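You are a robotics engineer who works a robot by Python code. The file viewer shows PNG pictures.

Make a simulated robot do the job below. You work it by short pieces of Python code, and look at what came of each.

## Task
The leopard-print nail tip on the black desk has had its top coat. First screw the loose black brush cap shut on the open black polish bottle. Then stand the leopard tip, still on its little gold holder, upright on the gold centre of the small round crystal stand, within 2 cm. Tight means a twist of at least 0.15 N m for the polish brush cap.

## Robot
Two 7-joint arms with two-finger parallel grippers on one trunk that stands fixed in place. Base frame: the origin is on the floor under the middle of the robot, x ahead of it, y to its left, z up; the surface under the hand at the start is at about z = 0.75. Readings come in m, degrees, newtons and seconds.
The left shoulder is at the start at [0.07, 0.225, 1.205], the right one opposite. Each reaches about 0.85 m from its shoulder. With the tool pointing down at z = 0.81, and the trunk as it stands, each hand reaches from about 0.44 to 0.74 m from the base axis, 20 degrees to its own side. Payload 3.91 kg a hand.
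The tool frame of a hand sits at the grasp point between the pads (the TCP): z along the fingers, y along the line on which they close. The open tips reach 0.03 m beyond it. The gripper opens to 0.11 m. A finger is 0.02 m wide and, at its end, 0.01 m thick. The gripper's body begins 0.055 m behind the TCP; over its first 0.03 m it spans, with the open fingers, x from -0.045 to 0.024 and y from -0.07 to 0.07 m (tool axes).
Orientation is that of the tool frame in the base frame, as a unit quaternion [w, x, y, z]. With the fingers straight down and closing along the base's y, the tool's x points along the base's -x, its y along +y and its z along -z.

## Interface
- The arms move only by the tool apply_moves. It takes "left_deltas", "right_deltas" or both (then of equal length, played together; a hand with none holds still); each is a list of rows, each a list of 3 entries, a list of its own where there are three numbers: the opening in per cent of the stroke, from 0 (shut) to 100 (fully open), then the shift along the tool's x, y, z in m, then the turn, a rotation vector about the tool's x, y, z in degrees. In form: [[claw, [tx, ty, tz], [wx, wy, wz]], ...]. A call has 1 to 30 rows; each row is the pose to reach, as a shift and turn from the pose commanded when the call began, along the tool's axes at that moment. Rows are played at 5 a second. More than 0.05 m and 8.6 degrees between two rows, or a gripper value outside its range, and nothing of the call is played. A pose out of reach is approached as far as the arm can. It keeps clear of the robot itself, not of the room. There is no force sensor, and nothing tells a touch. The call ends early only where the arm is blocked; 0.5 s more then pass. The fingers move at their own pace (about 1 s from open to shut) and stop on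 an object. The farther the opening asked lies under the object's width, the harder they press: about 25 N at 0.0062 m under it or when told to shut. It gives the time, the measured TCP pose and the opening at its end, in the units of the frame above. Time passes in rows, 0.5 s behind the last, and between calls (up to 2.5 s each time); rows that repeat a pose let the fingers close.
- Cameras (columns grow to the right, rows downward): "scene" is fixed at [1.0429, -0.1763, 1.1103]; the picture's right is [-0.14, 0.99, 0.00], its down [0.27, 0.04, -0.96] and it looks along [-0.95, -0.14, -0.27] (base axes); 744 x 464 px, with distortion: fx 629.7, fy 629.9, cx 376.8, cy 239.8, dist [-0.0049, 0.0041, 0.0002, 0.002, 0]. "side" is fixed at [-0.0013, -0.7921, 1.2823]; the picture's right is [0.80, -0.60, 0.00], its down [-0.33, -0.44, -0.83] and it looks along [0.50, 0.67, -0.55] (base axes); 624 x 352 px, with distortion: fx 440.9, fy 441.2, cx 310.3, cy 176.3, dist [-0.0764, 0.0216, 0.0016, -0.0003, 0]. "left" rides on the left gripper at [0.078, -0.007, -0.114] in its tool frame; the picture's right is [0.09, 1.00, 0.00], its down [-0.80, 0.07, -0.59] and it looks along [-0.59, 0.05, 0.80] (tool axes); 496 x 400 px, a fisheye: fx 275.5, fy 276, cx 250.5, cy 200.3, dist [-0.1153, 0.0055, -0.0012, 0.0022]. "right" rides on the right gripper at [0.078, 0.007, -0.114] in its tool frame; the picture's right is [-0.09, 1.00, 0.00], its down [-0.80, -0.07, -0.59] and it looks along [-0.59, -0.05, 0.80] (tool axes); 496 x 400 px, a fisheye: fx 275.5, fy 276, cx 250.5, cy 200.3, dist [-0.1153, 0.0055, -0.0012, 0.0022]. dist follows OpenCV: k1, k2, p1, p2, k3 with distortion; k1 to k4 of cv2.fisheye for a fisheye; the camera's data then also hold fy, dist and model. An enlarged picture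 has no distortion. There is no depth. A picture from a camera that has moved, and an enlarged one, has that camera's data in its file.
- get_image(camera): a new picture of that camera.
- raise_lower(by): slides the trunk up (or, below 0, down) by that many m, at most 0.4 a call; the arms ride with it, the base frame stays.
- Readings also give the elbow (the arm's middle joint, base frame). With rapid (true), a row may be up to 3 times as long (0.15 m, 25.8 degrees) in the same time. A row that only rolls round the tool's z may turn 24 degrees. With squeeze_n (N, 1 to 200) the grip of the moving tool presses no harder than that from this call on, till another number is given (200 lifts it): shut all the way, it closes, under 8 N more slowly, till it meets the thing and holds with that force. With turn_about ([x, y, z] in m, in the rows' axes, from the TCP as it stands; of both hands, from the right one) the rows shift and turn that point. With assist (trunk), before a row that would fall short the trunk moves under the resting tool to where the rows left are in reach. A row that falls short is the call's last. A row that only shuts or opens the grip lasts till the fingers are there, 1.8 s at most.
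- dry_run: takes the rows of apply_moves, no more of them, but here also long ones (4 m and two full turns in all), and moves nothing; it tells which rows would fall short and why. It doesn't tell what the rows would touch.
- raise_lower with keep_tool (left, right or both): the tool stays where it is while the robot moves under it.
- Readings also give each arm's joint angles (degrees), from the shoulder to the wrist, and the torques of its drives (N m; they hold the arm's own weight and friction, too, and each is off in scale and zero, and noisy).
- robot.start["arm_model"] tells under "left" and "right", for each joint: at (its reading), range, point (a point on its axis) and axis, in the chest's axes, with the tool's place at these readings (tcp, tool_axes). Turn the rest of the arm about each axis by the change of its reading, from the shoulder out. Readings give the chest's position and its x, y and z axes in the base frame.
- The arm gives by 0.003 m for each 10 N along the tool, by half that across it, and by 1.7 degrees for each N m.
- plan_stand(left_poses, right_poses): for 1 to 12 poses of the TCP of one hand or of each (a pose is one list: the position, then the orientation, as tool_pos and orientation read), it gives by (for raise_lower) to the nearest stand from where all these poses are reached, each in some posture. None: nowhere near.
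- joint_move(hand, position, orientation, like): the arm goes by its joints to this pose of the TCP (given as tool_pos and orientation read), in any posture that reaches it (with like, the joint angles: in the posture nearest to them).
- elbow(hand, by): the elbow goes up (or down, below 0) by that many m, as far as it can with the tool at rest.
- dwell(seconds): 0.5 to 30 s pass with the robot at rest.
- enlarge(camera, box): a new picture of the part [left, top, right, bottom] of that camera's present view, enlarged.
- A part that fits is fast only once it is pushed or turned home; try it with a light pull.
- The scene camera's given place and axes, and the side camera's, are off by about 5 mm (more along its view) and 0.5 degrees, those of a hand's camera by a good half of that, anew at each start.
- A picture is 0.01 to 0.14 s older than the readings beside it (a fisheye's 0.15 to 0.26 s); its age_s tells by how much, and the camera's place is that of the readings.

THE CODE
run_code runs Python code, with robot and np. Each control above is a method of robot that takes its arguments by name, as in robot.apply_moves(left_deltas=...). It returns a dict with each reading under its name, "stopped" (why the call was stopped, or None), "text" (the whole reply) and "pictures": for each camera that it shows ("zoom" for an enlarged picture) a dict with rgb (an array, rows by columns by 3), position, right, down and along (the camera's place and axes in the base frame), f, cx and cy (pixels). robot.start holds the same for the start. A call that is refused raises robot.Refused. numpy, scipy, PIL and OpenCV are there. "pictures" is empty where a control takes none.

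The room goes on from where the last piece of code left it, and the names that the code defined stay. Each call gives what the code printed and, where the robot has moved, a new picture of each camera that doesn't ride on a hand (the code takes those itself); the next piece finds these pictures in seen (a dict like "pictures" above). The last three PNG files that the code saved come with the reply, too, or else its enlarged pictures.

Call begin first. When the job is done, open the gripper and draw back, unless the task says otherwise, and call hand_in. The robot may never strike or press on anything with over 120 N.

Request:
begin()

```text
The code runs in /workdir/runs/start0.
t: 0.0
left_tool_pos: [0.3703, -0.0617, 1.0043]
left_orientation: [0.0, 0.0, 1.0, 0.001]
left_finger_gap: 0.1099
left_joint angles: [128.1, 0.5, -113.0, 106.6, -57.4, 30.2, -162.8]
left_joint torques: [17.82, 4.74, 3.29, -2.97, 0.1, 0.14, 0.09]
left_elbow: [0.3126, 0.2119, 1.3839]
right_tool_pos: [0.3463, -0.5087, 1.0754]
right_orientation: [0.0, -0.001, 1.0, 0.001]
right_finger_gap: 0.1101
right_joint angles: [15.1, 120.0, -14.5, 106.2, -83.8, 28.3, 99.9]
right_joint torques: [6.51, 10.32, 5.43, -3.07, 0.04, 0.06, -0.09]
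right_elbow: [0.0479, -0.4876, 1.3498]
trunk travel left (down, up): [-0.7, 0.24]
chest position: [0.0036, -0.0029, 1.205]
chest axes: [[1.0, 0.0002, -0.003], [-0.0002, 1.0, 0.0024], [0.0031, -0.0024, 1.0]]
at 0 s; pictures: scene, side
```

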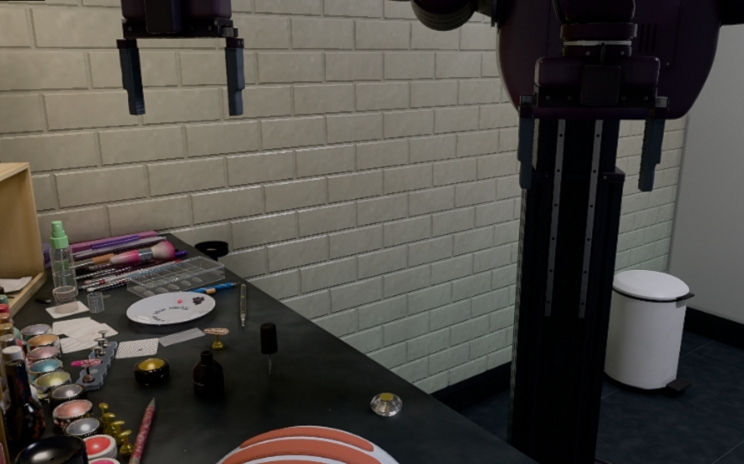

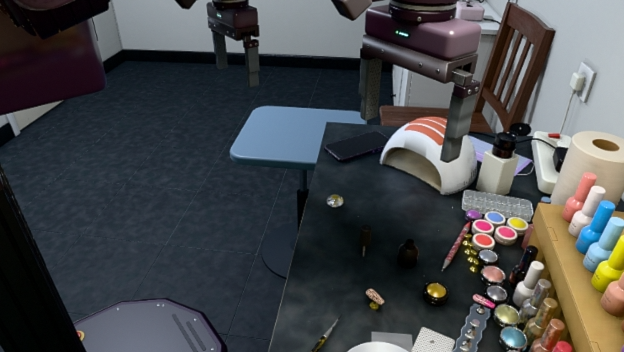

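```python
import numpy as np, cv2, json
from PIL import Image
print(robot.start.keys())
print(robot.start['arm_model'])
for k,v in robot.start['pictures'].items(): print(k,{a:b for a,b in v.items() if a!='rgb'})
r=robot.enlarge(camera='scene',box=[120,290,320,415]); Image.fromarray(r['pictures']['zoom']['rgb']).save('a.png')
print({a:b for a,b in r['pictures']['zoom'].items() if a!='rgb'})
r=robot.enlarge(camera='side',box=[310,180,470,330]); Image.fromarray(r['pictures']['zoom']['rgb']).save('b.png')
l=robot.get_image(camera='left');rr=robot.get_image(camera='right')
print(l['text'])
Image.fromarray(np.hstack([l['pictures']['left']['rgb'],rr['pictures']['right']['rgb']])).save('c.png')
```

```text
dict_keys(['stopped', 'text', 't', 'left_tool_pos', 'left_orientation', 'left_finger_gap', 'left_joint angles', 'left_joint torques', 'left_elbow', 'right_tool_pos', 'right_orientation', 'right_finger_gap', 'right_joint angles', 'right_joint torques', 'right_elbow', 'trunk travel left (down, up)', 'chest position', 'chest axes', 'pictures', 'arm_model'])
{'left': {'at': [128.06, 0.55, -112.96, 106.62, -57.35, 30.19, -162.83], 'range': [[-66.0, 170.0], [-23.0, 147.0], [-147.0, 147.0], [2.0, 144.0], [-84.0, 84.0], [-115.0, 115.0], [-172.0, 172.0]], 'point': [[0.0663, 0.1579, 0.0], [0.0663, 0.2279, -0.0002], [0.137, 0.2289, 0.0556], [0.3069, 0.2128, 0.1795], [0.3272, -0.0448, 0.0577], [0.3635, -0.0562, -0.0069], [0.3638, -0.0564, -0.0619]], 'axis': [[0.0, -1.0, 0.0024], [-0.619, 0.0019, 0.7854], [-0.7854, -0.0111, -0.6189], [0.567, 0.3882, -0.7265], [-0.8236, 0.253, -0.5076], [0.2947, 0.9556, -0.0019], [-0.0048, 0.0035, 1.0]], 'slides': [False, False, False, False, False, False, False], 'tcp': [0.3644, -0.0568, -0.1969], 'tool_axes': [[-1.0, -0.0005, -0.0048], [-0.0005, 1.0, -0.0035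], [0.0048, -0.0035, -1.0]]}, 'right': {'at': [15.06, 120.01, -14.46, 106.19, -83.81, 28.31, 99.91], 'range': [[-66.0, 170.0], [-23.0, 147.0], [-147.0, 147.0], [2.0, 144.0], [-84.0, 84.0], [-115.0, 115.0], [-172.0, 172.0]], 'point': [[0.0663, -0.1521, 0.0008], [0.0663, -0.2221, 0.0009], [0.0545, -0.2999, 0.0446], [0.0467, -0.484, 0.1473], [0.3314, -0.4667, 0.1309], [0.3379, -0.502, 0.0651], [0.3381, -0.5023, 0.0101]], 'axis': [[0.0, -1.0, 0.0024], [-0.9649, -0.0006, -0.2627], [-0.1314, -0.8647, 0.4847], [0.0206, 0.4865, 0.8734], [0.1502, -0.8652, 0.4784], [0.9849, 0.1731, 0.0038], [0.0046, -0.0039, -1.0]], 'slides': [False, False, False, False, False, False, False], 'tcp': [0.3388, -0.5028, -0.1249], 'tool_axes': [[-1.0, -0.001, -0.0046], [-0.0009, 1.0, -0.0039], [0.0046, -0.0039, -1.0]]}}
scene {'position': array([ 1.0429, -0.1763,  1.1103]), 'right': array([-0.1437,  0.9896,  0.    ]), 'down': array([ 0.2719,  0.0395, -0.9615]), 'along': array([-0.9515, -0.1382, -0.2747]), 'f': 629.7, 'cx': 376.8, 'cy': 239.8, 'fy': 629.9, 'dist': array([-0.0049,  0.0041,  0.0002,  0.002 ,  0.    ]), 'model': 'radial', 'age_s': 0.066}
right {'position': array([ 0.2671, -0.5003,  1.19  ]), 'right': array([0.0875, 0.9961, 0.0018]), 'down': array([ 0.8021, -0.0715,  0.5929]), 'along': array([ 0.5907, -0.0504, -0.8052]), 'f': 275.5, 'cx': 250.5, 'cy': 200.3, 'fy': 276.0, 'dist': array([-0.1153,  0.0055, -0.0012,  0.0022]), 'model': 'fisheye', 'age_s': 0.214}
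left {'position': array([ 0.2935, -0.0695,  1.1195]), 'right': array([-8.790e-02,  9.962e-01, -8.000e-04]), 'down': array([0.8016, 0.0712, 0.5935]), 'along': array([ 0.5913,  0.0516, -0.8048]), 'f': 275.5, 'cx': 250.5, 'cy': 200.3, 'fy': 276.0, 'dist': array([-0.1153,  0.0055, -0.0012,  0.0022]), 'model': 'fisheye', 'age_s': 0.217}
side {'position': array([-0.0013, -0.7921,  1.2823]), 'right': array([ 0.8003, -0.5997,  0.    ]), 'down': array([-0.3311, -0.4418, -0.8338]), 'along': array([ 0.5   ,  0.6672, -0.5521]), 'f': 440.9, 'cx': 310.3, 'cy': 176.3, 'fy': 441.2, 'dist': array([-0.0764,  0.0216,  0.0016, -0.0003,  0.    ]), 'model': 'radial', 'age_s': 0.104}
{'position': array([ 1.0429, -0.1763,  1.1103]), 'right': array([-0.1437,  0.9896,  0.    ]), 'down': array([ 0.2719,  0.0395, -0.9615]), 'along': array([-0.9515, -0.1382, -0.2747]), 'f': 2320.0, 'cx': 951.5, 'cy': -185.1, 'age_s': 0.066}
taken
at 0 s; pictures: a.png, b.png, c.png
```

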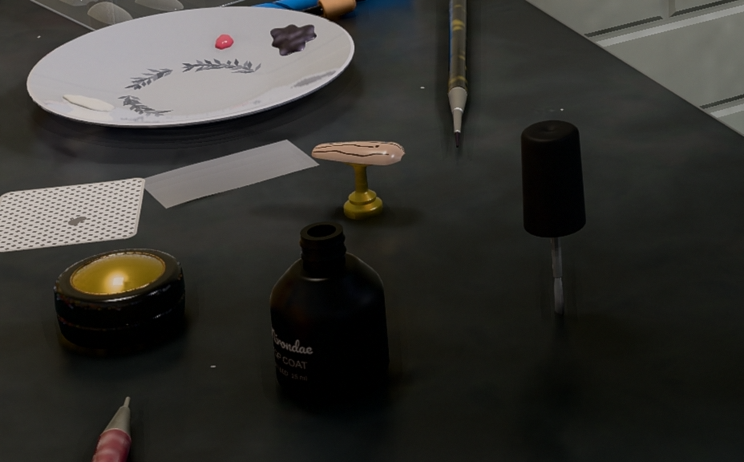

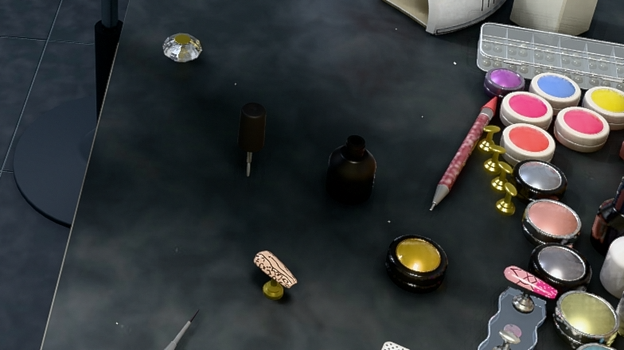

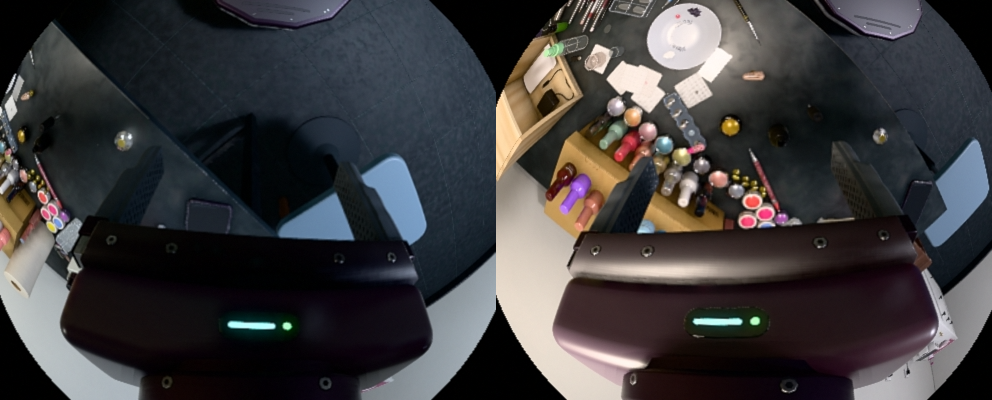

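```python
from scipy.spatial.transform import Rotation as R
def ray(p,u,v):
    f=p['f'];fy=p.get('fy',f)
    K=np.array([[f,0,p['cx']],[0,fy,p['cy']],[0,0,1.]])
    pt=np.array([[[u,v]]],float)
    if 'dist' in p and p.get('model')=='fisheye':
        x,y=cv2.fisheye.undistortPoints(pt,K,np.array(p['dist'],float))[0,0]
    elif 'dist' in p:
        x,y=cv2.undistortPoints(pt,K,np.array(p['dist'],float))[0,0]
    else:
        x=(u-p['cx'])/f;y=(v-p['cy'])/fy
    d=x*np.array(p['right'])+y*np.array(p['down'])+np.array(p['along'])
    return np.array(p['position']),d/np.linalg.norm(d)
def proj(p,X):
    X=np.atleast_2d(np.array(X,float))-p['position']
    c=np.stack([X@p['right'],X@p['down'],X@p['along']],1)
    f=p['f'];fy=p.get('fy',f)
    K=np.array([[f,0,p['cx']],[0,fy,p['cy']],[0,0,1.]])
    if 'dist' in p and p.get('model')=='fisheye':
        return cv2.fisheye.projectPoints(c[None],np.zeros(3),np.zeros(3),K,np.array(p['dist'],float))[0][0]
    d=np.array(p.get('dist',np.zeros(5)),float)
    return cv2.projectPoints(c,np.zeros(3),np.zeros(3),K,d)[0][:,0]
def tri(*rays):
    A=np.zeros((3,3));b=np.zeros(3)
    for o,d in rays:
        M=np.eye(3)-np.outer(d,d);A+=M;b+=M@o
    X=np.linalg.solve(A,b)
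    return X,[round(float(np.linalg.norm(np.cross(X-o,d))),4) for o,d in rays]
def atz(r,z):
    o,d=r;return o+d*(z-o[2])/d[2]
def zoom(cam,box,name=None,gamma=1.0):
    p=robot.enlarge(camera=cam,box=[int(b) for b in box])['pictures']['zoom']
    if name: save(p['rgb'],name,gamma)
    return p
def save(rgb,name,gamma=1.0):
    Image.fromarray((255*(rgb/255.)**gamma).astype(np.uint8)).save(name)
np.set_printoptions(precision=4,suppress=True)
zs1=zoom('scene',[176,315,300,405],'a.png',0.55)
zd1=zoom('side',[340,212,444,316],'b.png',0.55)
zr1=zoom('right',[230,50,400,170],'c.png',0.55)
for z in (zs1,zd1,zr1): print(z['rgb'].shape,z['f'])
```

```text
(462, 744, 3) 3222.3
(350, 624, 3) 1461.0
(496, 496, 3) 574.3
at 0 s; pictures: a.png, b.png, c.png
```

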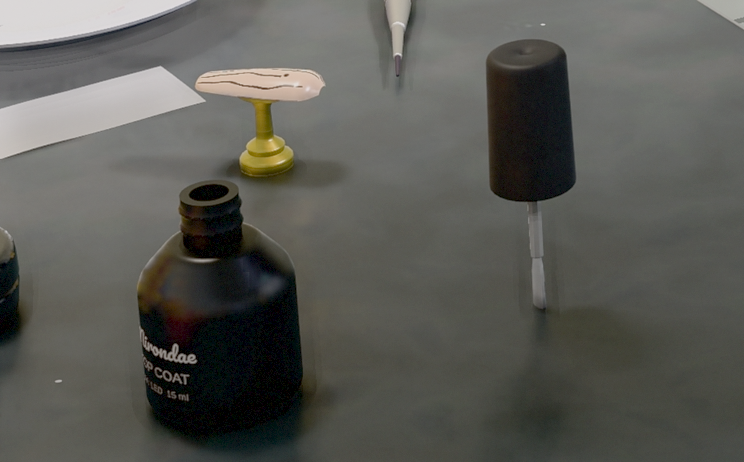

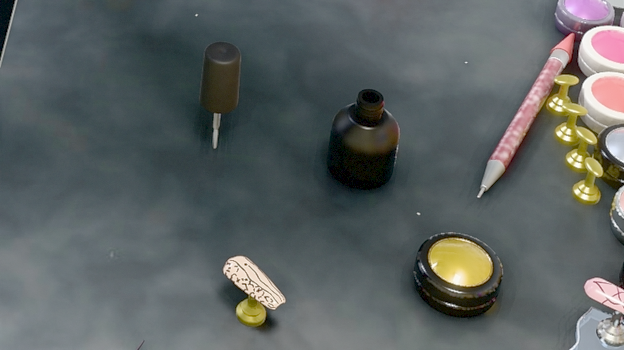

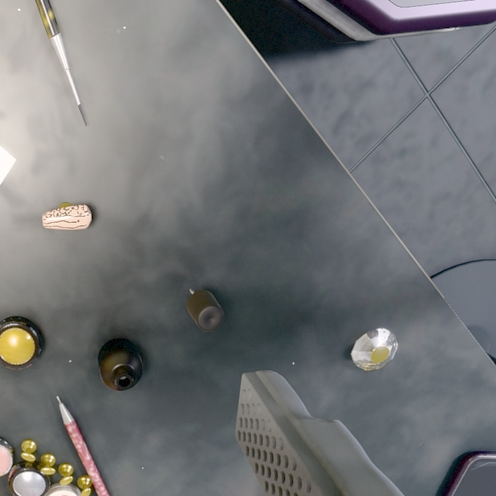

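```python
pts={'captop':[(525,51),(222,50),(210,317)],
'brushtip':[(540,309),(215,150),(190,290)],
'mouth':[(209,192),(370,97),(124,380)],
'tip':[(260,80),(254,280),(67,217)],
'holderbase':[(267,163),(251,314),None],
'speck':[(59,381),(418,214),(70,361)],
'speck2':[None,(196,15),(293,363)],
'pen':[(397,77),None,(86,124)]}
for k,v in pts.items():
    rs=[ray(p,*q) for p,q in zip((zs1,zd1,zr1),v) if q]
    print(k,*tri(*rs))
    if len(rs)==3:
        print('   ',tri(rs[0],rs[1]),tri(rs[0],rs[2]),tri(rs[1],rs[2]))
zs2=zoom('scene',[340,375,440,435],'a.png',0.7)
zd2=zoom('side',[305,180,365,220],'b.png',0.7)
zl2=zoom('left',[90,110,160,180],'c.png',0.7)
```

```text
captop [ 0.4003 -0.4023  0.8166] [0.0059, 0.0027, 0.0039]
    (array([ 0.4021, -0.3994,  0.8168]), [0.0039, 0.0039]) (array([ 0.3986, -0.4017,  0.8159]), [0.0048, 0.0048]) (array([ 0.3982, -0.4078,  0.8217]), [0.0002, 0.0002])
brushtip [ 0.4006 -0.4028  0.7516] [0.0069, 0.0032, 0.0037]
    (array([ 0.4009, -0.4006,  0.7516]), [0.005, 0.005]) (array([ 0.3995, -0.4016,  0.752 ]), [0.0053, 0.0053]) (array([ 0.401 , -0.4068,  0.7529]), [0.0, 0.0])
mouth [ 0.4467 -0.4583  0.8011] [0.0056, 0.0034, 0.0029]
    (array([ 0.4484, -0.456 ,  0.8011]), [0.0042, 0.0042]) (array([ 0.4449, -0.4575,  0.8005]), [0.004, 0.004]) (array([ 0.4455, -0.4622,  0.8047]), [0.001, 0.001])
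tip [ 0.3393 -0.4922  0.7768] [0.0056, 0.0033, 0.0024]
    (array([ 0.3398, -0.4906,  0.7765]), [0.0044, 0.0044]) (array([ 0.3381, -0.491 ,  0.777 ]), [0.004, 0.004]) (array([ 0.34  , -0.4951,  0.7775]), [0.0007, 0.0007])
holderbase [ 0.3401 -0.4906  0.7539] [0.0047, 0.0047]
speck [ 0.4477 -0.4967  0.7532] [0.0058, 0.0034, 0.0026]
    (array([ 0.4482, -0.495 ,  0.7529]), [0.0045, 0.0045]) (array([ 0.4464, -0.4954,  0.7531]), [0.0042, 0.0042]) (array([ 0.4483, -0.4996,  0.7544]), [0.0006, 0.0006])
speck2 [ 0.4634 -0.323   0.7577] [0.0003, 0.0003]
pen [ 0.2894 -0.4746  0.757 ] [0.0045, 0.0045]
at 0 s; pictures: a.png, b.png, c.png
```

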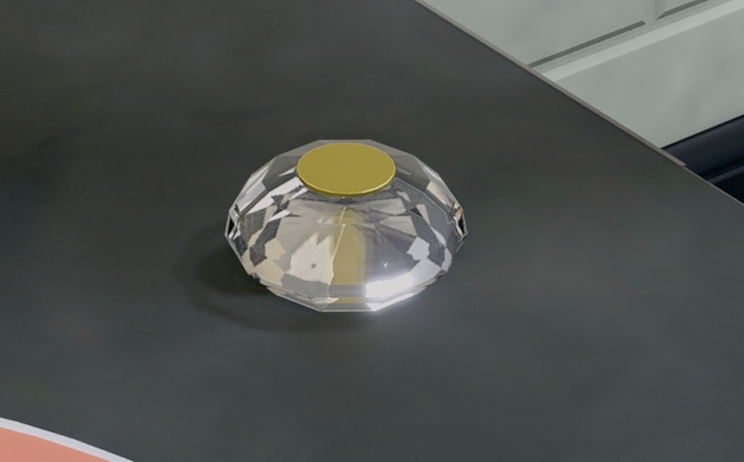

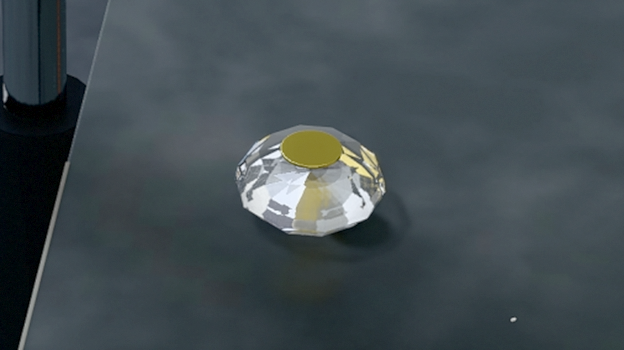

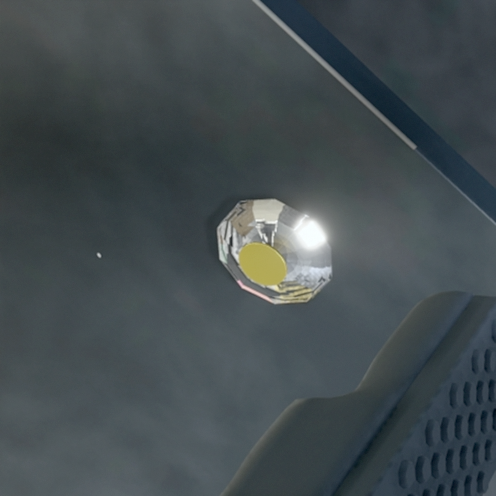

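```python
print('stand',tri(ray(zs2,346,167),ray(zd2,311,148)),tri(ray(zd2,311,148),ray(zl2,263,264)),tri(ray(zs2,346,167),ray(zl2,263,264)))
S=dict(robot.start)
def upd(r):
    for k,v in r.items():
        if k not in('pictures',): S[k]=v
    return r
def q2R(q): return R.from_quat([q[1],q[2],q[3],q[0]])
def R2q(r): x,y,z,w=r.as_quat(); return [float(w),float(x),float(y),float(z)]
def pose(h): return np.array(S[h+'_tool_pos'],float),q2R(S[h+'_orientation'])
def down(yaw): # yaw: ccw from above, 0 = start orientation (camera toward -x)
    return R.from_euler('z',yaw,degrees=True)*q2R([0,0,1,0])
claw={'left':100,'right':100}
def rows_to(h,p,r,c=None,step=0.03,astep=7,base=None,hold=0):
    p0,r0=base or pose(h)
    dp=r0.inv().apply(np.array(p)-p0); dw=(r0.inv()*r).as_rotvec(degrees=True)
    n=int(max(1,np.ceil(np.linalg.norm(dp)/step),np.ceil(np.linalg.norm(dw)/astep)))
    c=claw[h] if c is None else c
    return [[c,(dp*min(i,n)/n).tolist(),(dw*min(i,n)/n).tolist()] for i in range(1,n+1+hold)]
def show(h):
    p,r=pose(h)
    print(h,'t',S['t'],'pos',p,'z',r.apply([0,0,1]),'x',r.apply([1,0,0]),'gap',S[h+'_finger_gap'],'q',S[h+'_joint angles'],'stop',S.get('stopped'))
def go(h,p,r=None,c=None,step=0.03,astep=7,hold=1,quiet=False,**kw):
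    if r is None: r=pose(h)[1]
    if c is not None: claw[h]=c
    while True:
        rows=rows_to(h,p,r,c,step,astep,hold=hold)
        res=upd(robot.apply_moves(**{h+'_deltas':rows[:30]},**kw))
        if len(rows)-hold<=30 or res['stopped']: break
    if not quiet: show(h)
    if res['stopped']: print(res['text'])
    return res
def dry(h,p,r):
    rows=rows_to(h,p,r,None,0.05,15)
    print(robot.dry_run(**{h+'_deltas':rows[:30]})['text'])
dry('right',[0.40,-0.42,0.90],down(0))
res=go('right',[0.40,-0.42,0.90],down(0))
print(res['text'])
views=[]
def snap(h,name=None,gamma=0.6,box=None):
    r=robot.get_image(camera=h) if box is None else robot.enlarge(camera=h,box=[int(b) for b in box])
    p=dict(list(r['pictures'].values())[0]); p['cam']=h
    if h in('left','right'): p['tool']=pose(h)
    if name: save(p['rgb'],name,gamma)
    return p
p=snap('right','a.png')
```

```text
stand (array([ 0.4587, -0.2544,  0.7687]), [0.004, 0.004]) (array([ 0.4618, -0.256 ,  0.7654]), [0.0003, 0.0003]) (array([ 0.4589, -0.2517,  0.7721]), [0.0008, 0.0008])
every row is in reach
right t 2.7 pos [ 0.3979 -0.4184  0.8998] z [-0.     0.002 -1.   ] x [-1.    -0.002 -0.   ] gap 0.1101 q [-30.7, 117.5, 5.9, 111.1, -56.2, 12.4, 123.8] stop None
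t: 2.7
left_tool_pos: [0.3701, -0.062, 1.0047]
left_orientation: [0.0, 0.0, 1.0, 0.001]
left_finger_gap: 0.1099
left_joint angles: [128.1, 0.4, -112.9, 106.6, -57.4, 30.3, -162.8]
left_joint torques: [17.89, 4.76, 3.27, -2.99, 0.09, 0.09, 0.06]
left_elbow: [0.3119, 0.2096, 1.3834]
right_tool_pos: [0.3979, -0.4184, 0.8998]
right_orientation: [0.0, -0.001, 1.0, 0.001]
right_finger_gap: 0.1101
right_joint angles: [-30.7, 117.5, 5.9, 111.1, -56.2, 12.4, 123.8]
right_joint torques: [9.46, 8.15, 6.1, -1.4, -0.01, 0.18, -0.01]
right_elbow: [0.1575, -0.4885, 1.3142]
right joints allow a turn about the tool's z of: [50.0, -310.0]
trunk travel left (down, up): [-0.7, 0.24]
chest position: [0.0039, -0.0027, 1.2054]
chest axes: [[1.0, 0.0, -0.0033], [0.0, 1.0, 0.0022], [0.0033, -0.0022, 1.0]]
at 3 s; pictures: scene, side, a.png
```

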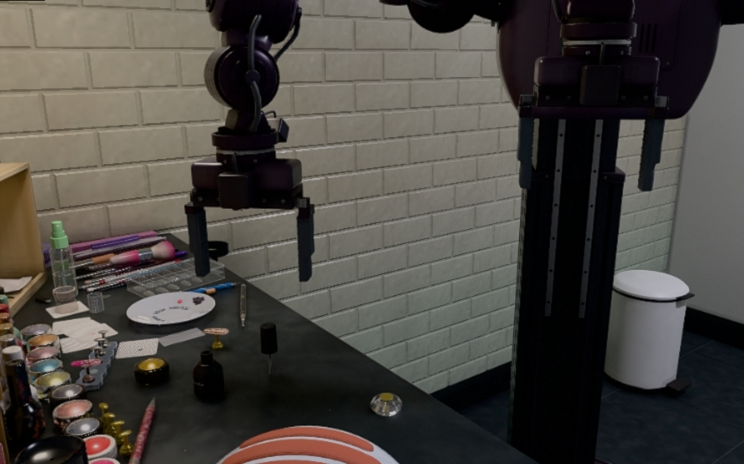

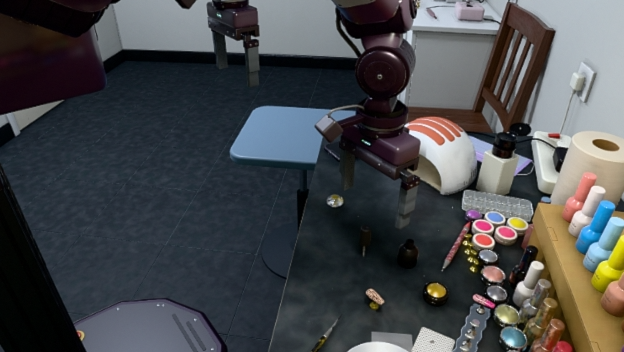

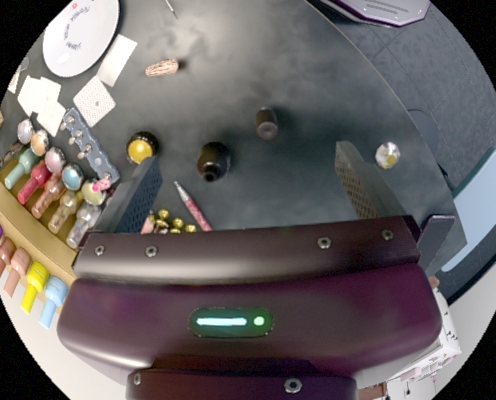

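```python
z1=zoom('scene',[150,100,370,300],'a.png',0.55)
z2=zoom('side',[290,60,450,240],'b.png',0.55)
z3=snap('right','c.png',0.6,[130,40,310,220])
```

```text
at 3 s; pictures: a.png, b.png, c.png
```

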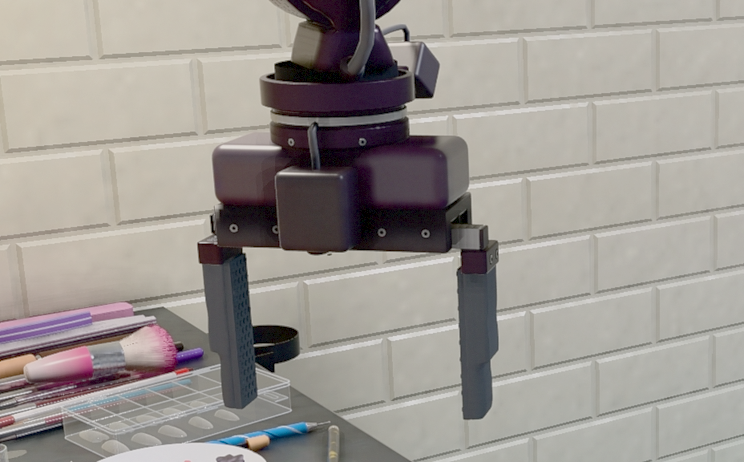

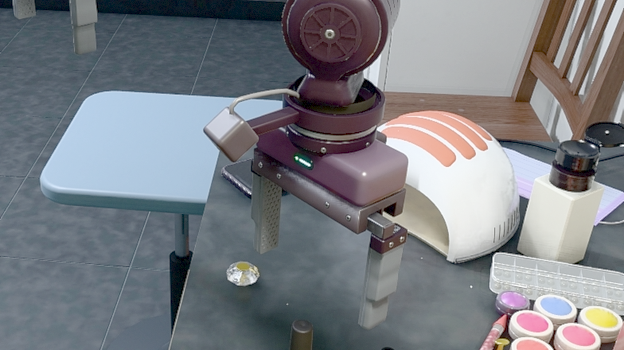

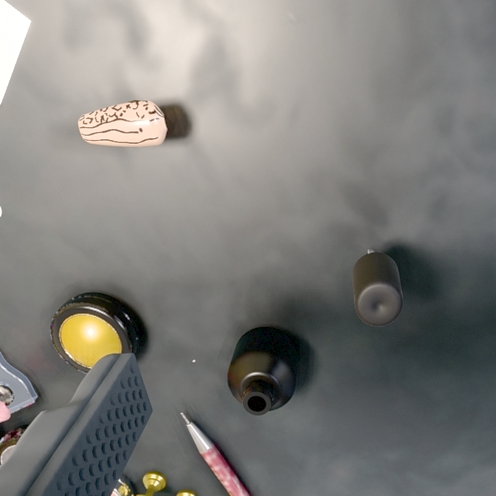

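```python
F={'sA':np.array([0.4477,-0.498,0.753]),'sB':np.array([0.4634,-0.323,0.753]),'gold':np.array([0.459,-0.254,0.769]),
   'mouth':np.array([0.446,-0.460,0.802]),'cap':np.array([0.399,-0.404,0.818]),'nail':np.array([0.339,-0.493,0.777])}
def zoomat(cam,X,half=40,base=None):
    b=base or snap(cam)
    H,W=b['rgb'].shape[:2]
    if (np.array(X)-b['position'])@b['along']<0.02: return None
    u,v=proj(b,X)[0]
    if not(10<u<W-10 and 10<v<H-10): return None
    hx=half; hy=half if cam in('left','right') else half*H/W
    box=[max(0,u-hx),max(0,v-hy),min(W,u+hx),min(H,v+hy)]
    return snap(cam,box=box)
V=[]
def collect(cam):
    b=snap(cam); d={'base':b}
    for k,X in F.items(): d[k]=zoomat(cam,X,30,b)
    V.append(d); return d
def crop(p,X,s=110,g=0.55):
    if p is None: return np.zeros((2*s,2*s,3),np.uint8)
    u,v=proj(p,X)[0]
    M=np.array([[1,0,s-round(u)],[0,1,s-round(v)]],float)
    return (255*(cv2.warpAffine(p['rgb'],M,(2*s,2*s))/255.)**g).astype(np.uint8)
collect('scene');collect('side');collect('right')
for yaw,P in [(50,[0.41,-0.41,0.90]),(100,[0.42,-0.38,0.90]),(150,[0.41,-0.41,0.90]),(200,[0.40,-0.41,0.91]),(250,[0.41,-0.42,0.90])]:
    go('right',P,down(yaw),hold=2)
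    robot.dwell(seconds=0.5)
    collect('right')
Image.fromarray(np.vstack([np.hstack([crop(d[k],F[k]) for k in F]) for d in V[:4]])).save('a.png')
Image.fromarray(np.vstack([np.hstack([crop(d[k],F[k]) for k in F]) for d in V[4:]])).save('b.png')
```

```text
right t 4.8 pos [ 0.4094 -0.4124  0.9015] z [-0.0011 -0.0071 -1.    ] x [-0.6455 -0.7638  0.0062] gap 0.1101 q [-33.0, 125.7, 3.6, 110.7, -48.4, 15.9, 79.0] stop None
right t 7.4 pos [ 0.421  -0.3779  0.8973] z [-0.0031  0.0026 -1.    ] x [ 0.1733 -0.9849 -0.0031] gap 0.1101 q [-36.5, 133.4, 4.9, 112.2, -41.6, 17.8, 36.9] stop None
right t 10.0 pos [ 0.409  -0.41    0.9017] z [ 0.0015  0.0058 -1.    ] x [ 0.8668 -0.4986 -0.0015] gap 0.1101 q [-31.9, 132.1, -2.2, 111.7, -39.8, 18.8, -17.7] stop None
right t 12.8 pos [ 0.4007 -0.4101  0.9105] z [ 0.003  -0.0056 -1.    ] x [0.9388 0.3445 0.0009] gap 0.1101 q [-28.3, 132.3, -4.6, 114.2, -40.2, 18.5, -67.5] stop None
right t 15.5 pos [ 0.4097 -0.4211  0.9001] z [-0.0067  0.0026 -1.    ] x [0.3438 0.939  0.0002] gap 0.1101 q [-32.0, 133.0, -4.0, 110.6, -38.3, 20.1, -118.1] stop None
at 16 s; pictures: scene, side, a.png, b.png
```

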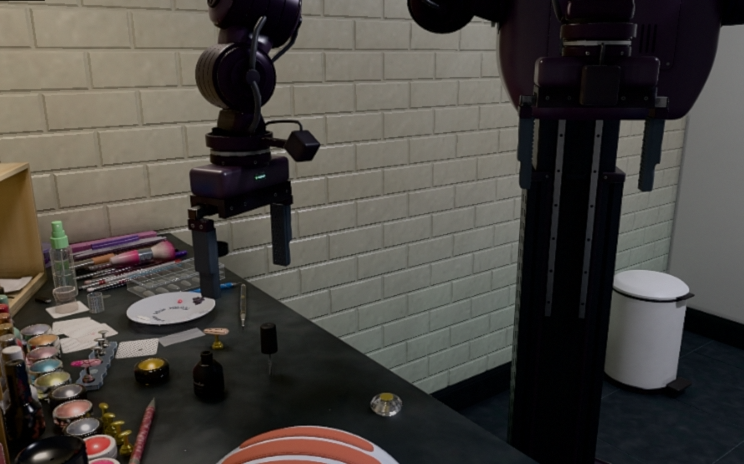

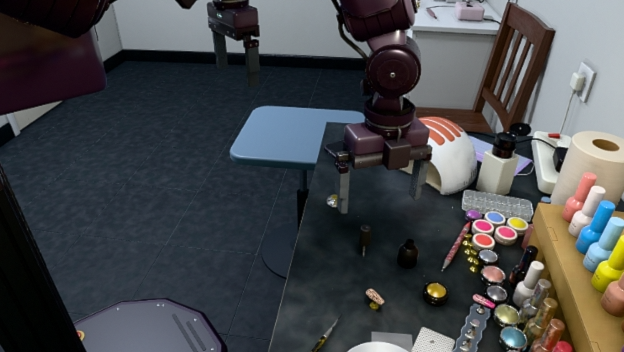

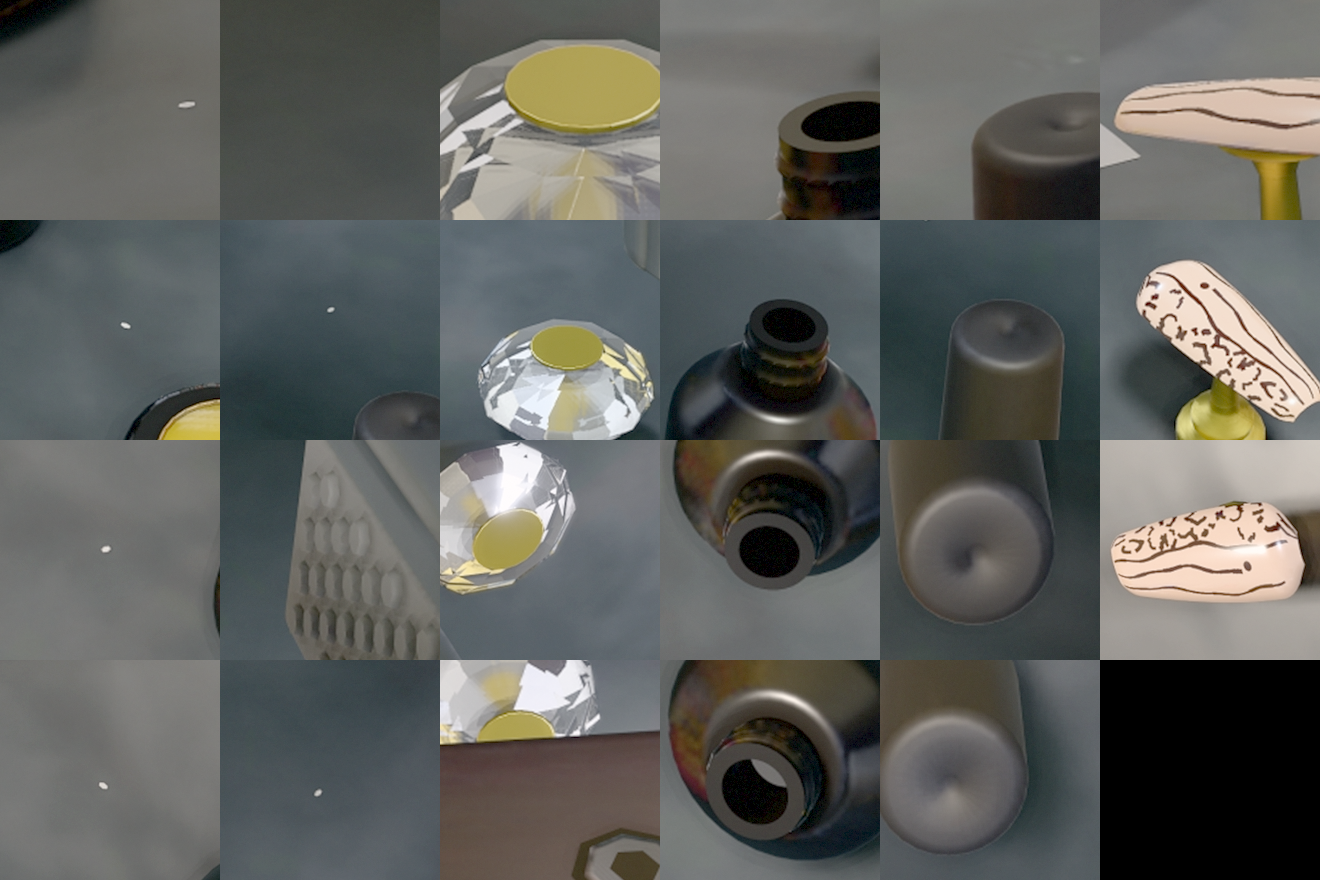

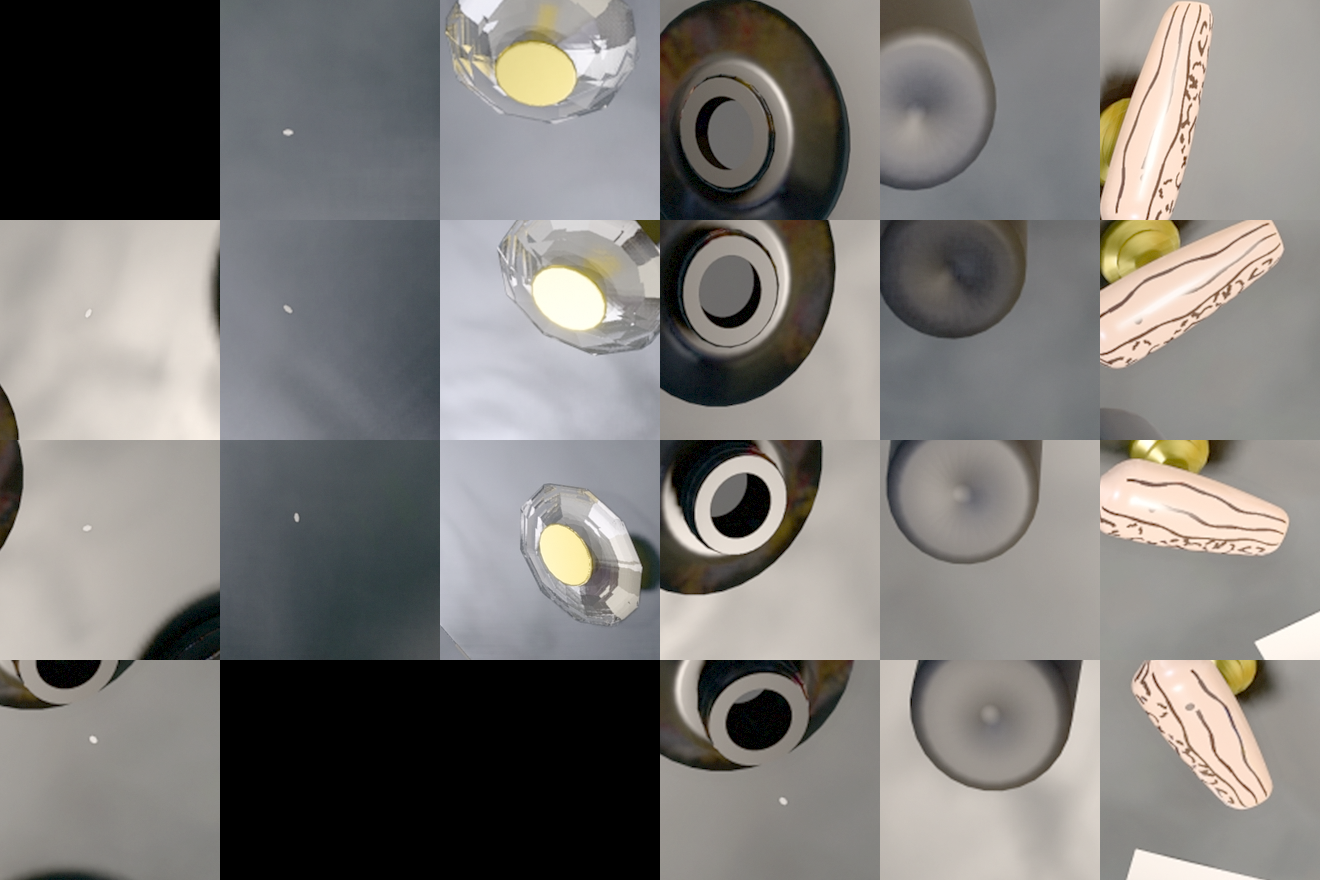

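```python
from scipy.optimize import least_squares
picks=[dict(sA=(187,104),gold=(143,86),mouth=(185,121),cap=(182,122)),
dict(sA=(126,105),sB=(111,90),gold=(127,126),mouth=(129,104),cap=(128,108),nail=(105,66)),
dict(sA=(106,109),gold=(69,100),mouth=(110,111),cap=(94,116),nail=(147,126)),
dict(sA=(103,126),sB=(98,133),mouth=(95,131),cap=(72,125)),
dict(sB=(68,132),gold=(96,74),mouth=(65,133),cap=(36,116),nail=(41,174)),
dict(sA=(88,93),sB=(68,89),gold=(129,79),mouth=(70,70),cap=(68,53),nail=(38,101)),
dict(sA=(87,88),sB=(77,78),gold=(127,115),mouth=(81,65),cap=(82,55),nail=(53,71)),
dict(sA=(93,80),mouth=(99,59),cap=(110,55),nail=(90,47))]
OBS=[]
for i,(d,pk) in enumerate(zip(V,picks)):
    for k,(a,b) in pk.items():
        u,v=proj(d[k],F[k])[0]
        OBS.append((i,k,{x:y for x,y in d[k].items() if x!='rgb'},round(u)-110+a,round(v)-110+b))
def camR(p): return np.stack([p['right'],p['down'],p['along']],1)
def corr(p,c,n=None):
    q=dict(p);M=camR(p);pos=np.array(p['position'])+M@c[:3];M=M@R.from_rotvec(c[3:]).as_matrix()
    if n is not None:
        t=p['tool'][0];Rn=R.from_rotvec(n[3:]).as_matrix()
        pos=t+n[:3]+Rn@(pos-t);M=Rn@M
    q['position']=pos;q['right'],q['down'],q['along']=M.T
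    return q
def bundle(OBS,F0,sp=0.0009,sr=0.004):
    keys=sorted({o[1] for o in OBS});cams=['scene','side','right','left']
    hv=sorted({o[0] for o in OBS if o[2]['cam'] in('left','right')})
    def unpack(x):
        P={k:x[3*i:3*i+3] for i,k in enumerate(keys)};o=3*len(keys)
        C={c:x[o+6*i:o+6*i+6] for i,c in enumerate(cams)};o+=24
        N={v:x[o+6*i:o+6*i+6] for i,v in enumerate(hv)}
        return P,C,N
    def res(x):
        P,C,N=unpack(x);e=[]
        for i,k,p,u,v in OBS:
            q=corr(p,C[p['cam']],N.get(i));o,d=ray(q,u,v);w=P[k]-o
            e+=list(np.cross(w,d)/0.0003)
        for c in cams:
            s=1 if c in('scene','side') else 0.55
            e+=list(C[c]/(s*np.array([.005,.005,.008,.009,.009,.009])))
        for v in hv: e+=list(N[v]/np.array([sp]*3+[sr]*3))
        return np.array(e)
    x0=np.concatenate([F0[k] for k in keys]+[np.zeros(24+6*len(hv))])
    s=least_squares(res,x0,x_scale=0.001)
    P,C,N=unpack(s.x);sd=np.sqrt(np.diag(np.linalg.inv(s.jac.T@s.jac)));Ps,Cs,_=unpack(sd)
    for k in P: print(k,P[k],Ps[k])
    for c in C: print(c,C[c],Cs[c])
    for v in N: print(v,N[v])
    print('resid mm',np.round(np.linalg.norm(s.fun[:3*len(OBS)].reshape(-1,3),axis=1)*0.3,2))
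    return P,C,N
P,C,N=bundle(OBS,F)
for d in V[2:]:
    p=d['base'];t,r=p['tool'];print(r.inv().apply(p['position']-t),r.inv().apply(p['along']))
```

```text
cap [ 0.4027 -0.4023  0.8113] [0.0004 0.0004 0.0034]
gold [ 0.4593 -0.2563  0.7626] [0.0009 0.0013 0.0036]
mouth [ 0.4503 -0.4586  0.7957] [0.0006 0.0006 0.0034]
nail [ 0.3426 -0.486   0.7734] [0.0008 0.0008 0.0035]
sA [ 0.4507 -0.4974  0.7474] [0.0007 0.0009 0.0037]
sB [ 0.4681 -0.3159  0.7469] [0.0008 0.001  0.0038]
scene [-0.0019  0.0026 -0.0047 -0.0055 -0.0037  0.0045] [0.0036 0.0039 0.0057 0.0056 0.005  0.0034]
side [-0.0006  0.0025  0.0007 -0.0007 -0.0013  0.0014] [0.0028 0.0032 0.0052 0.0033 0.0037 0.0041]
right [ 0.0025  0.0013 -0.0016  0.0023  0.001  -0.0013] [0.0006 0.0018 0.0024 0.0023 0.0028 0.0033]
left [-0. -0.  0.  0.  0.  0.] [0.0027 0.0027 0.0044 0.005  0.005  0.005 ]
2 [ 0.0005  0.0006 -0.0014 -0.0022  0.0005  0.0001]
3 [-0.0002 -0.0006 -0.0002 -0.0005  0.0025  0.0001]
4 [-0.0003 -0.001   0.0007  0.0005  0.0018 -0.0011]
5 [-0.0003  0.0014  0.0005  0.0026 -0.001  -0.0006]
6 [-0.0001 -0.0001 -0.0004  0.001  -0.0016  0.0007]
7 [ 0.0004 -0.0002  0.0009 -0.0017 -0.0011  0.0015]
resid mm [0.09 0.08 0.09 0.18 0.06 0.03 0.01 0.04 0.08 0.05 0.14 0.22 0.18 0.2
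 0.14 0.1  0.09 0.   0.16 0.05 0.1  0.24 0.42 0.32 0.05 0.01 0.16 0.25
 0.18 0.22 0.17 0.14 0.2  0.15 0.1  0.27 0.17 0.1  0.1  0.16]
[ 0.0787  0.0067 -0.1146] [-0.5905 -0.0531  0.8053]
[ 0.0764  0.0078 -0.1135] [-0.5923 -0.0532  0.804 ]
[ 0.077   0.0068 -0.1152] [-0.5925 -0.0536  0.8038]
[ 0.0794  0.0072 -0.1132] [-0.5904 -0.0493  0.8056]
[ 0.0775  0.0066 -0.1139] [-0.592  -0.0547  0.8041]
[ 0.0798  0.0056 -0.1124] [-0.5921 -0.0538  0.804 ]
at 16 s; pictures: none, as the robot has not moved
```

```python
def sideR(az,tilt):
    a,t=np.radians([az,tilt])
    z=np.array([np.cos(a)*np.cos(t),np.sin(a)*np.cos(t),-np.sin(t)])
    x=np.array([np.cos(a)*np.sin(t),np.sin(a)*np.sin(t),np.cos(t)])
    return R.from_matrix(np.stack([x,np.cross(z,x),z],1))
B=np.array([0.4503,-0.4586,0.770])
for az in(-40,-50,-60):
  for tilt in (20,28):
    r=sideR(az,tilt);z=r.apply([0,0,1])
    lp=[list(map(float,B-z*s))+R2q(r) for s in(0.018,0.08)]
    rp=[[0.4503,-0.4586,zz]+R2q(down(y)) for zz,y in((0.823,270),(0.823,0),(0.88,270))]
    print(az,tilt,robot.plan_stand(left_poses=lp,right_poses=rp)['text'])
r=upd(robot.dwell(seconds=0.5));p=snap('right');t,rr=pose('right');print(rr.inv().apply(p['position']-t),t)
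r=upd(robot.dwell(seconds=0.5));p=snap('right');t,rr=pose('right');print(rr.inv().apply(p['position']-t),t)
```

```text
-40 20 by: None
-40 28 by: None
-50 20 by: None
-50 28 by: None
-60 20 by: None
-60 28 by: None
[ 0.0799  0.0054 -0.1125] [ 0.4097 -0.4211  0.9   ]
[ 0.0798  0.0054 -0.1125] [ 0.4097 -0.421   0.9   ]
at 17 s; pictures: scene, side
```

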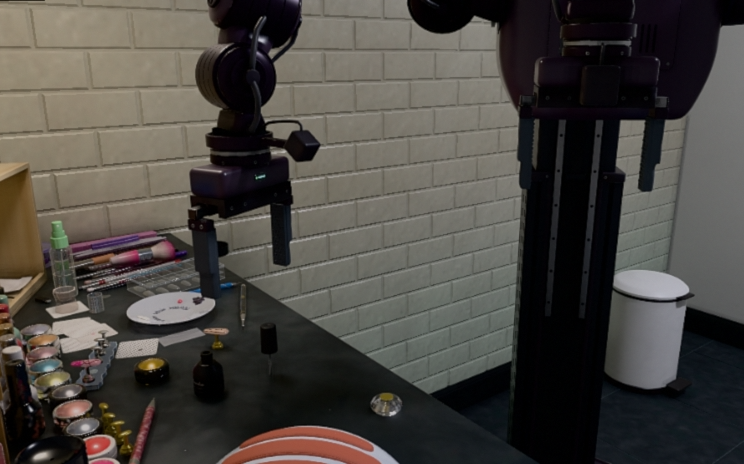

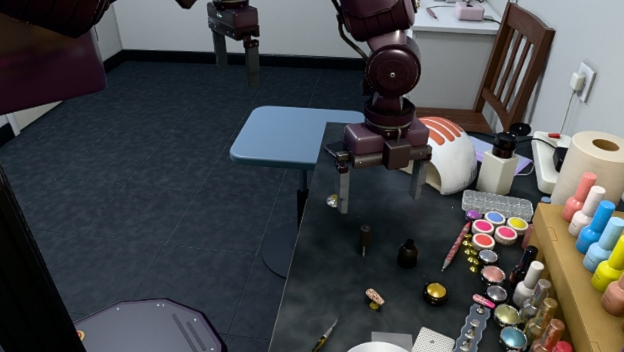

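```python
AM=robot.start['arm_model']
def fk(h,q,cz=None,allp=False):
    m=AM[h];Rm=np.eye(3);t=np.zeros(3);pts=[]
    for i in range(7):
        a=np.array(m['axis'][i]);a/=np.linalg.norm(a);p=np.array(m['point'][i])
        pts.append(Rm@p+t)
        Ri=R.from_rotvec(a*np.radians(q[i]-m['at'][i])).as_matrix()
        t=Rm@(p-Ri@p)+t;Rm=Rm@Ri
    tcp=Rm@np.array(m['tcp'])+t;A=Rm@np.array(m['tool_axes']).T
    Cx=np.array(S['chest axes']).T;c=np.array(S['chest position'],float)
    if cz is not None:c[2]=cz
    if allp: return [Cx@p+c for p in pts+[tcp]]
    return Cx@tcp+c,R.from_matrix(Cx@A)
print(fk('right',S['right_joint angles'])[0],pose('right')[0])
def ik(h,p,r,q0,cz=None,w=0.0005):
    rg=np.array(AM[h]['range'],float)
    def f(q):
        a,b=fk(h,q,cz);return np.r_[(a-p)*100,(b*r.inv()).as_rotvec()*20,w*(q-q0)]
    s=least_squares(f,np.clip(q0,rg[:,0]+1.1,rg[:,1]-1.1),bounds=(rg[:,0]+1,rg[:,1]-1))
    return s.x,np.linalg.norm(s.fun[:3])/100,np.degrees(np.linalg.norm(s.fun[3:6])/20)
print('right only',robot.plan_stand(right_poses=rp)['text'])
for az in(-30,-40,-50,-60,-70):
  for tilt in (20,35):
    r=sideR(az,tilt);z=r.apply([0,0,1])
    lp=[list(map(float,B-z*s))+R2q(r) for s in(0.018,)]
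    lp2=[list(map(float,B-z*s))+R2q(r*R.from_euler('z',180,degrees=True)) for s in(0.018,)]
    print(az,tilt,robot.plan_stand(left_poses=lp)['text'],robot.plan_stand(left_poses=lp2)['text'])
r=sideR(-50,20);z=r.apply([0,0,1])
for cz in(1.205,1.1,1.0,0.9):
    for q0 in([90,0,-90,40,0,0,0],[60,-10,-60,40,0,0,-90],[128,0,-113,60,-57,30,-100]):
        q,e,ea=ik('left',B-z*0.018,r,np.array(q0,float),cz);print(cz,q.round(0),round(e,4),round(ea,1),fk('left',q,cz,True)[3])
```

```text
[ 0.4066 -0.4178  0.9023] [ 0.4097 -0.421   0.9   ]
right only by: 0.0
-30 20 by: None by: None
-30 35 by: None by: None
-40 20 by: None by: None
-40 35 by: None by: None
-50 20 by: None by: None
-50 35 by: None by: None
-60 20 by: None by: None
-60 35 by: None by: None
-70 20 by: None by: None
-70 35 by: None by: None
1.205 [  37.  -22.  -92.   46.   12.  -15. -132.] 0.0723 7.0 [0.2313 0.0947 0.9876]
1.205 [  37.  -22.  -92.   46.   12.  -15. -132.] 0.0723 7.0 [0.2313 0.0947 0.9876]
1.205 [  37.  -22.  -92.   46.   12.  -15. -132.] 0.0723 7.0 [0.2313 0.0947 0.9876]
1.1 [  46.  -22.  -92.   56.   10.  -26. -126.] 0.0458 5.6 [0.2644 0.0947 0.9115]
1.1 [  46.  -22.  -92.   56.   10.  -26. -126.] 0.0458 5.6 [0.2643 0.0947 0.9115]
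1.1 [  46.  -22.  -92.   56.   10.  -26. -126.] 0.0458 5.6 [0.2643 0.0947 0.9115]
1.0 [  58.  -22.  -91.   65.    2.  -36. -114.] 0.0342 5.1 [0.3005 0.0947 0.8579]
1.0 [  58.  -22.  -90.   65.    2.  -36. -114.] 0.0342 5.1 [0.3005 0.0947 0.8579]
1.0 [  58.  -22.  -90.   65.    2.  -36. -114.] 0.0342 5.1 [0.3005 0.0947 0.8579]
0.9 [ 74. -22. -87.  71. -12. -40. -97.] 0.0321 5.8 [0.3307 0.0948 0.8266]
0.9 [ 74. -22. -87.  71. -12. -40. -97.] 0.0321 5.8 [0.3307 0.0948 0.8265]
0.9 [ 74. -22. -87.  71. -12. -40. -97.] 0.0321 5.8 [0.3307 0.0948 0.8266]
at 17 s; pictures: scene, side
```

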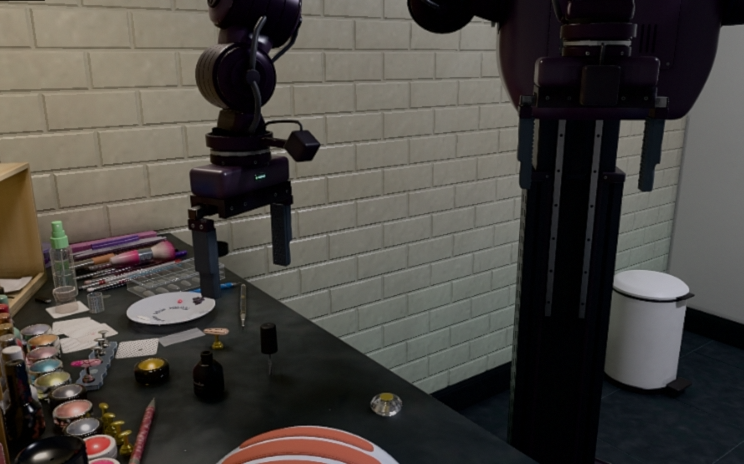

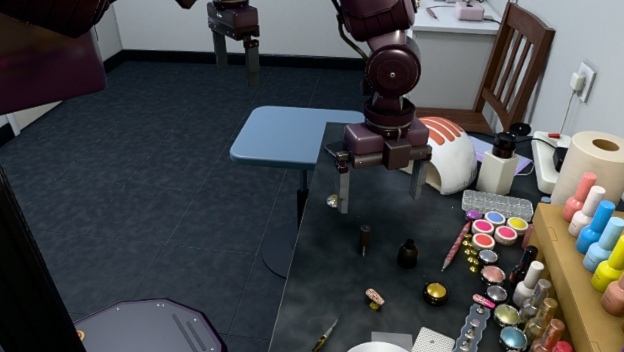

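```python
def cc(p): return corr(p,C[p['cam']])
def topmap(p,z=0.749,x=(0.2,0.75),y=(-0.65,-0.05),res=0.001):
    xs=np.arange(x[1],x[0],-res);ys=np.arange(y[1],y[0],-res)
    X,Y=np.meshgrid(xs,ys,indexing='ij');Pn=np.stack([X.ravel(),Y.ravel(),np.full(X.size,z)],1)
    uv=proj(cc(p),Pn).reshape(*X.shape,2).astype(np.float32)
    im=cv2.remap(p['rgb'],uv[...,0],uv[...,1],cv2.INTER_LINEAR)
    im=(255*(im/255.)**0.6).astype(np.uint8)
    for xx in np.arange(0.2,0.75,0.05):
        i=int((x[1]-xx)/res);cv2.line(im,(0,i),(im.shape[1],i),(0,255,0),1);cv2.putText(im,'%.2f'%xx,(2,i-2),0,0.4,(255,255,0))
    for yy in np.arange(-0.65,0.2,0.05):
        j=int((y[1]-yy)/res);cv2.line(im,(j,0),(j,im.shape[0]),(0,255,0),1);cv2.putText(im,'%.2f'%yy,(j+2,12),0,0.4,(255,255,0))
    return im
p0=dict(robot.start['pictures']['side']);p0['cam']='side'
p1=dict(robot.start['pictures']['left']);p1['cam']='left'
Image.fromarray(np.hstack([topmap(p0),topmap(V[4]['base'])])).save('a.png')
for Sx,Sy in[(0.40,-0.33),(0.42,-0.35),(0.45,-0.36),(0.50,-0.34),(0.52,-0.30),(0.53,-0.22),(0.55,-0.20)]:
    out=[]
    for az in(-20,-35,-50,-65,-80):
        r=sideR(az,22);z=r.apply([0,0,1])
        lp=[list(map(float,np.array([Sx,Sy,0.77])-z*s))+R2q(r) for s in(0.018,)]
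        out.append((az,robot.plan_stand(left_poses=lp)['text'][4:]))
    print(Sx,Sy,out)
```

```text
0.4 -0.33 [(-20, 'None'), (-35, '-0.2'), (-50, '-0.1'), (-65, '-0.1'), (-80, '-0.2')]
0.42 -0.35 [(-20, 'None'), (-35, '-0.2'), (-50, '-0.2'), (-65, '-0.2'), (-80, '-0.2')]
0.45 -0.36 [(-20, 'None'), (-35, 'None'), (-50, '-0.2'), (-65, '-0.2'), (-80, '-0.2')]
0.5 -0.34 [(-20, 'None'), (-35, '-0.3'), (-50, '-0.3'), (-65, '-0.3'), (-80, '-0.3')]
0.52 -0.3 [(-20, '-0.3'), (-35, '-0.2'), (-50, '-0.2'), (-65, '-0.2'), (-80, '-0.3')]
0.53 -0.22 [(-20, '-0.2'), (-35, '-0.1'), (-50, '-0.1'), (-65, '-0.1'), (-80, '-0.2')]
0.55 -0.2 [(-20, '-0.1'), (-35, '-0.1'), (-50, '-0.1'), (-65, '-0.2'), (-80, '-0.2')]
at 17 s; pictures: scene, side, a.png
```

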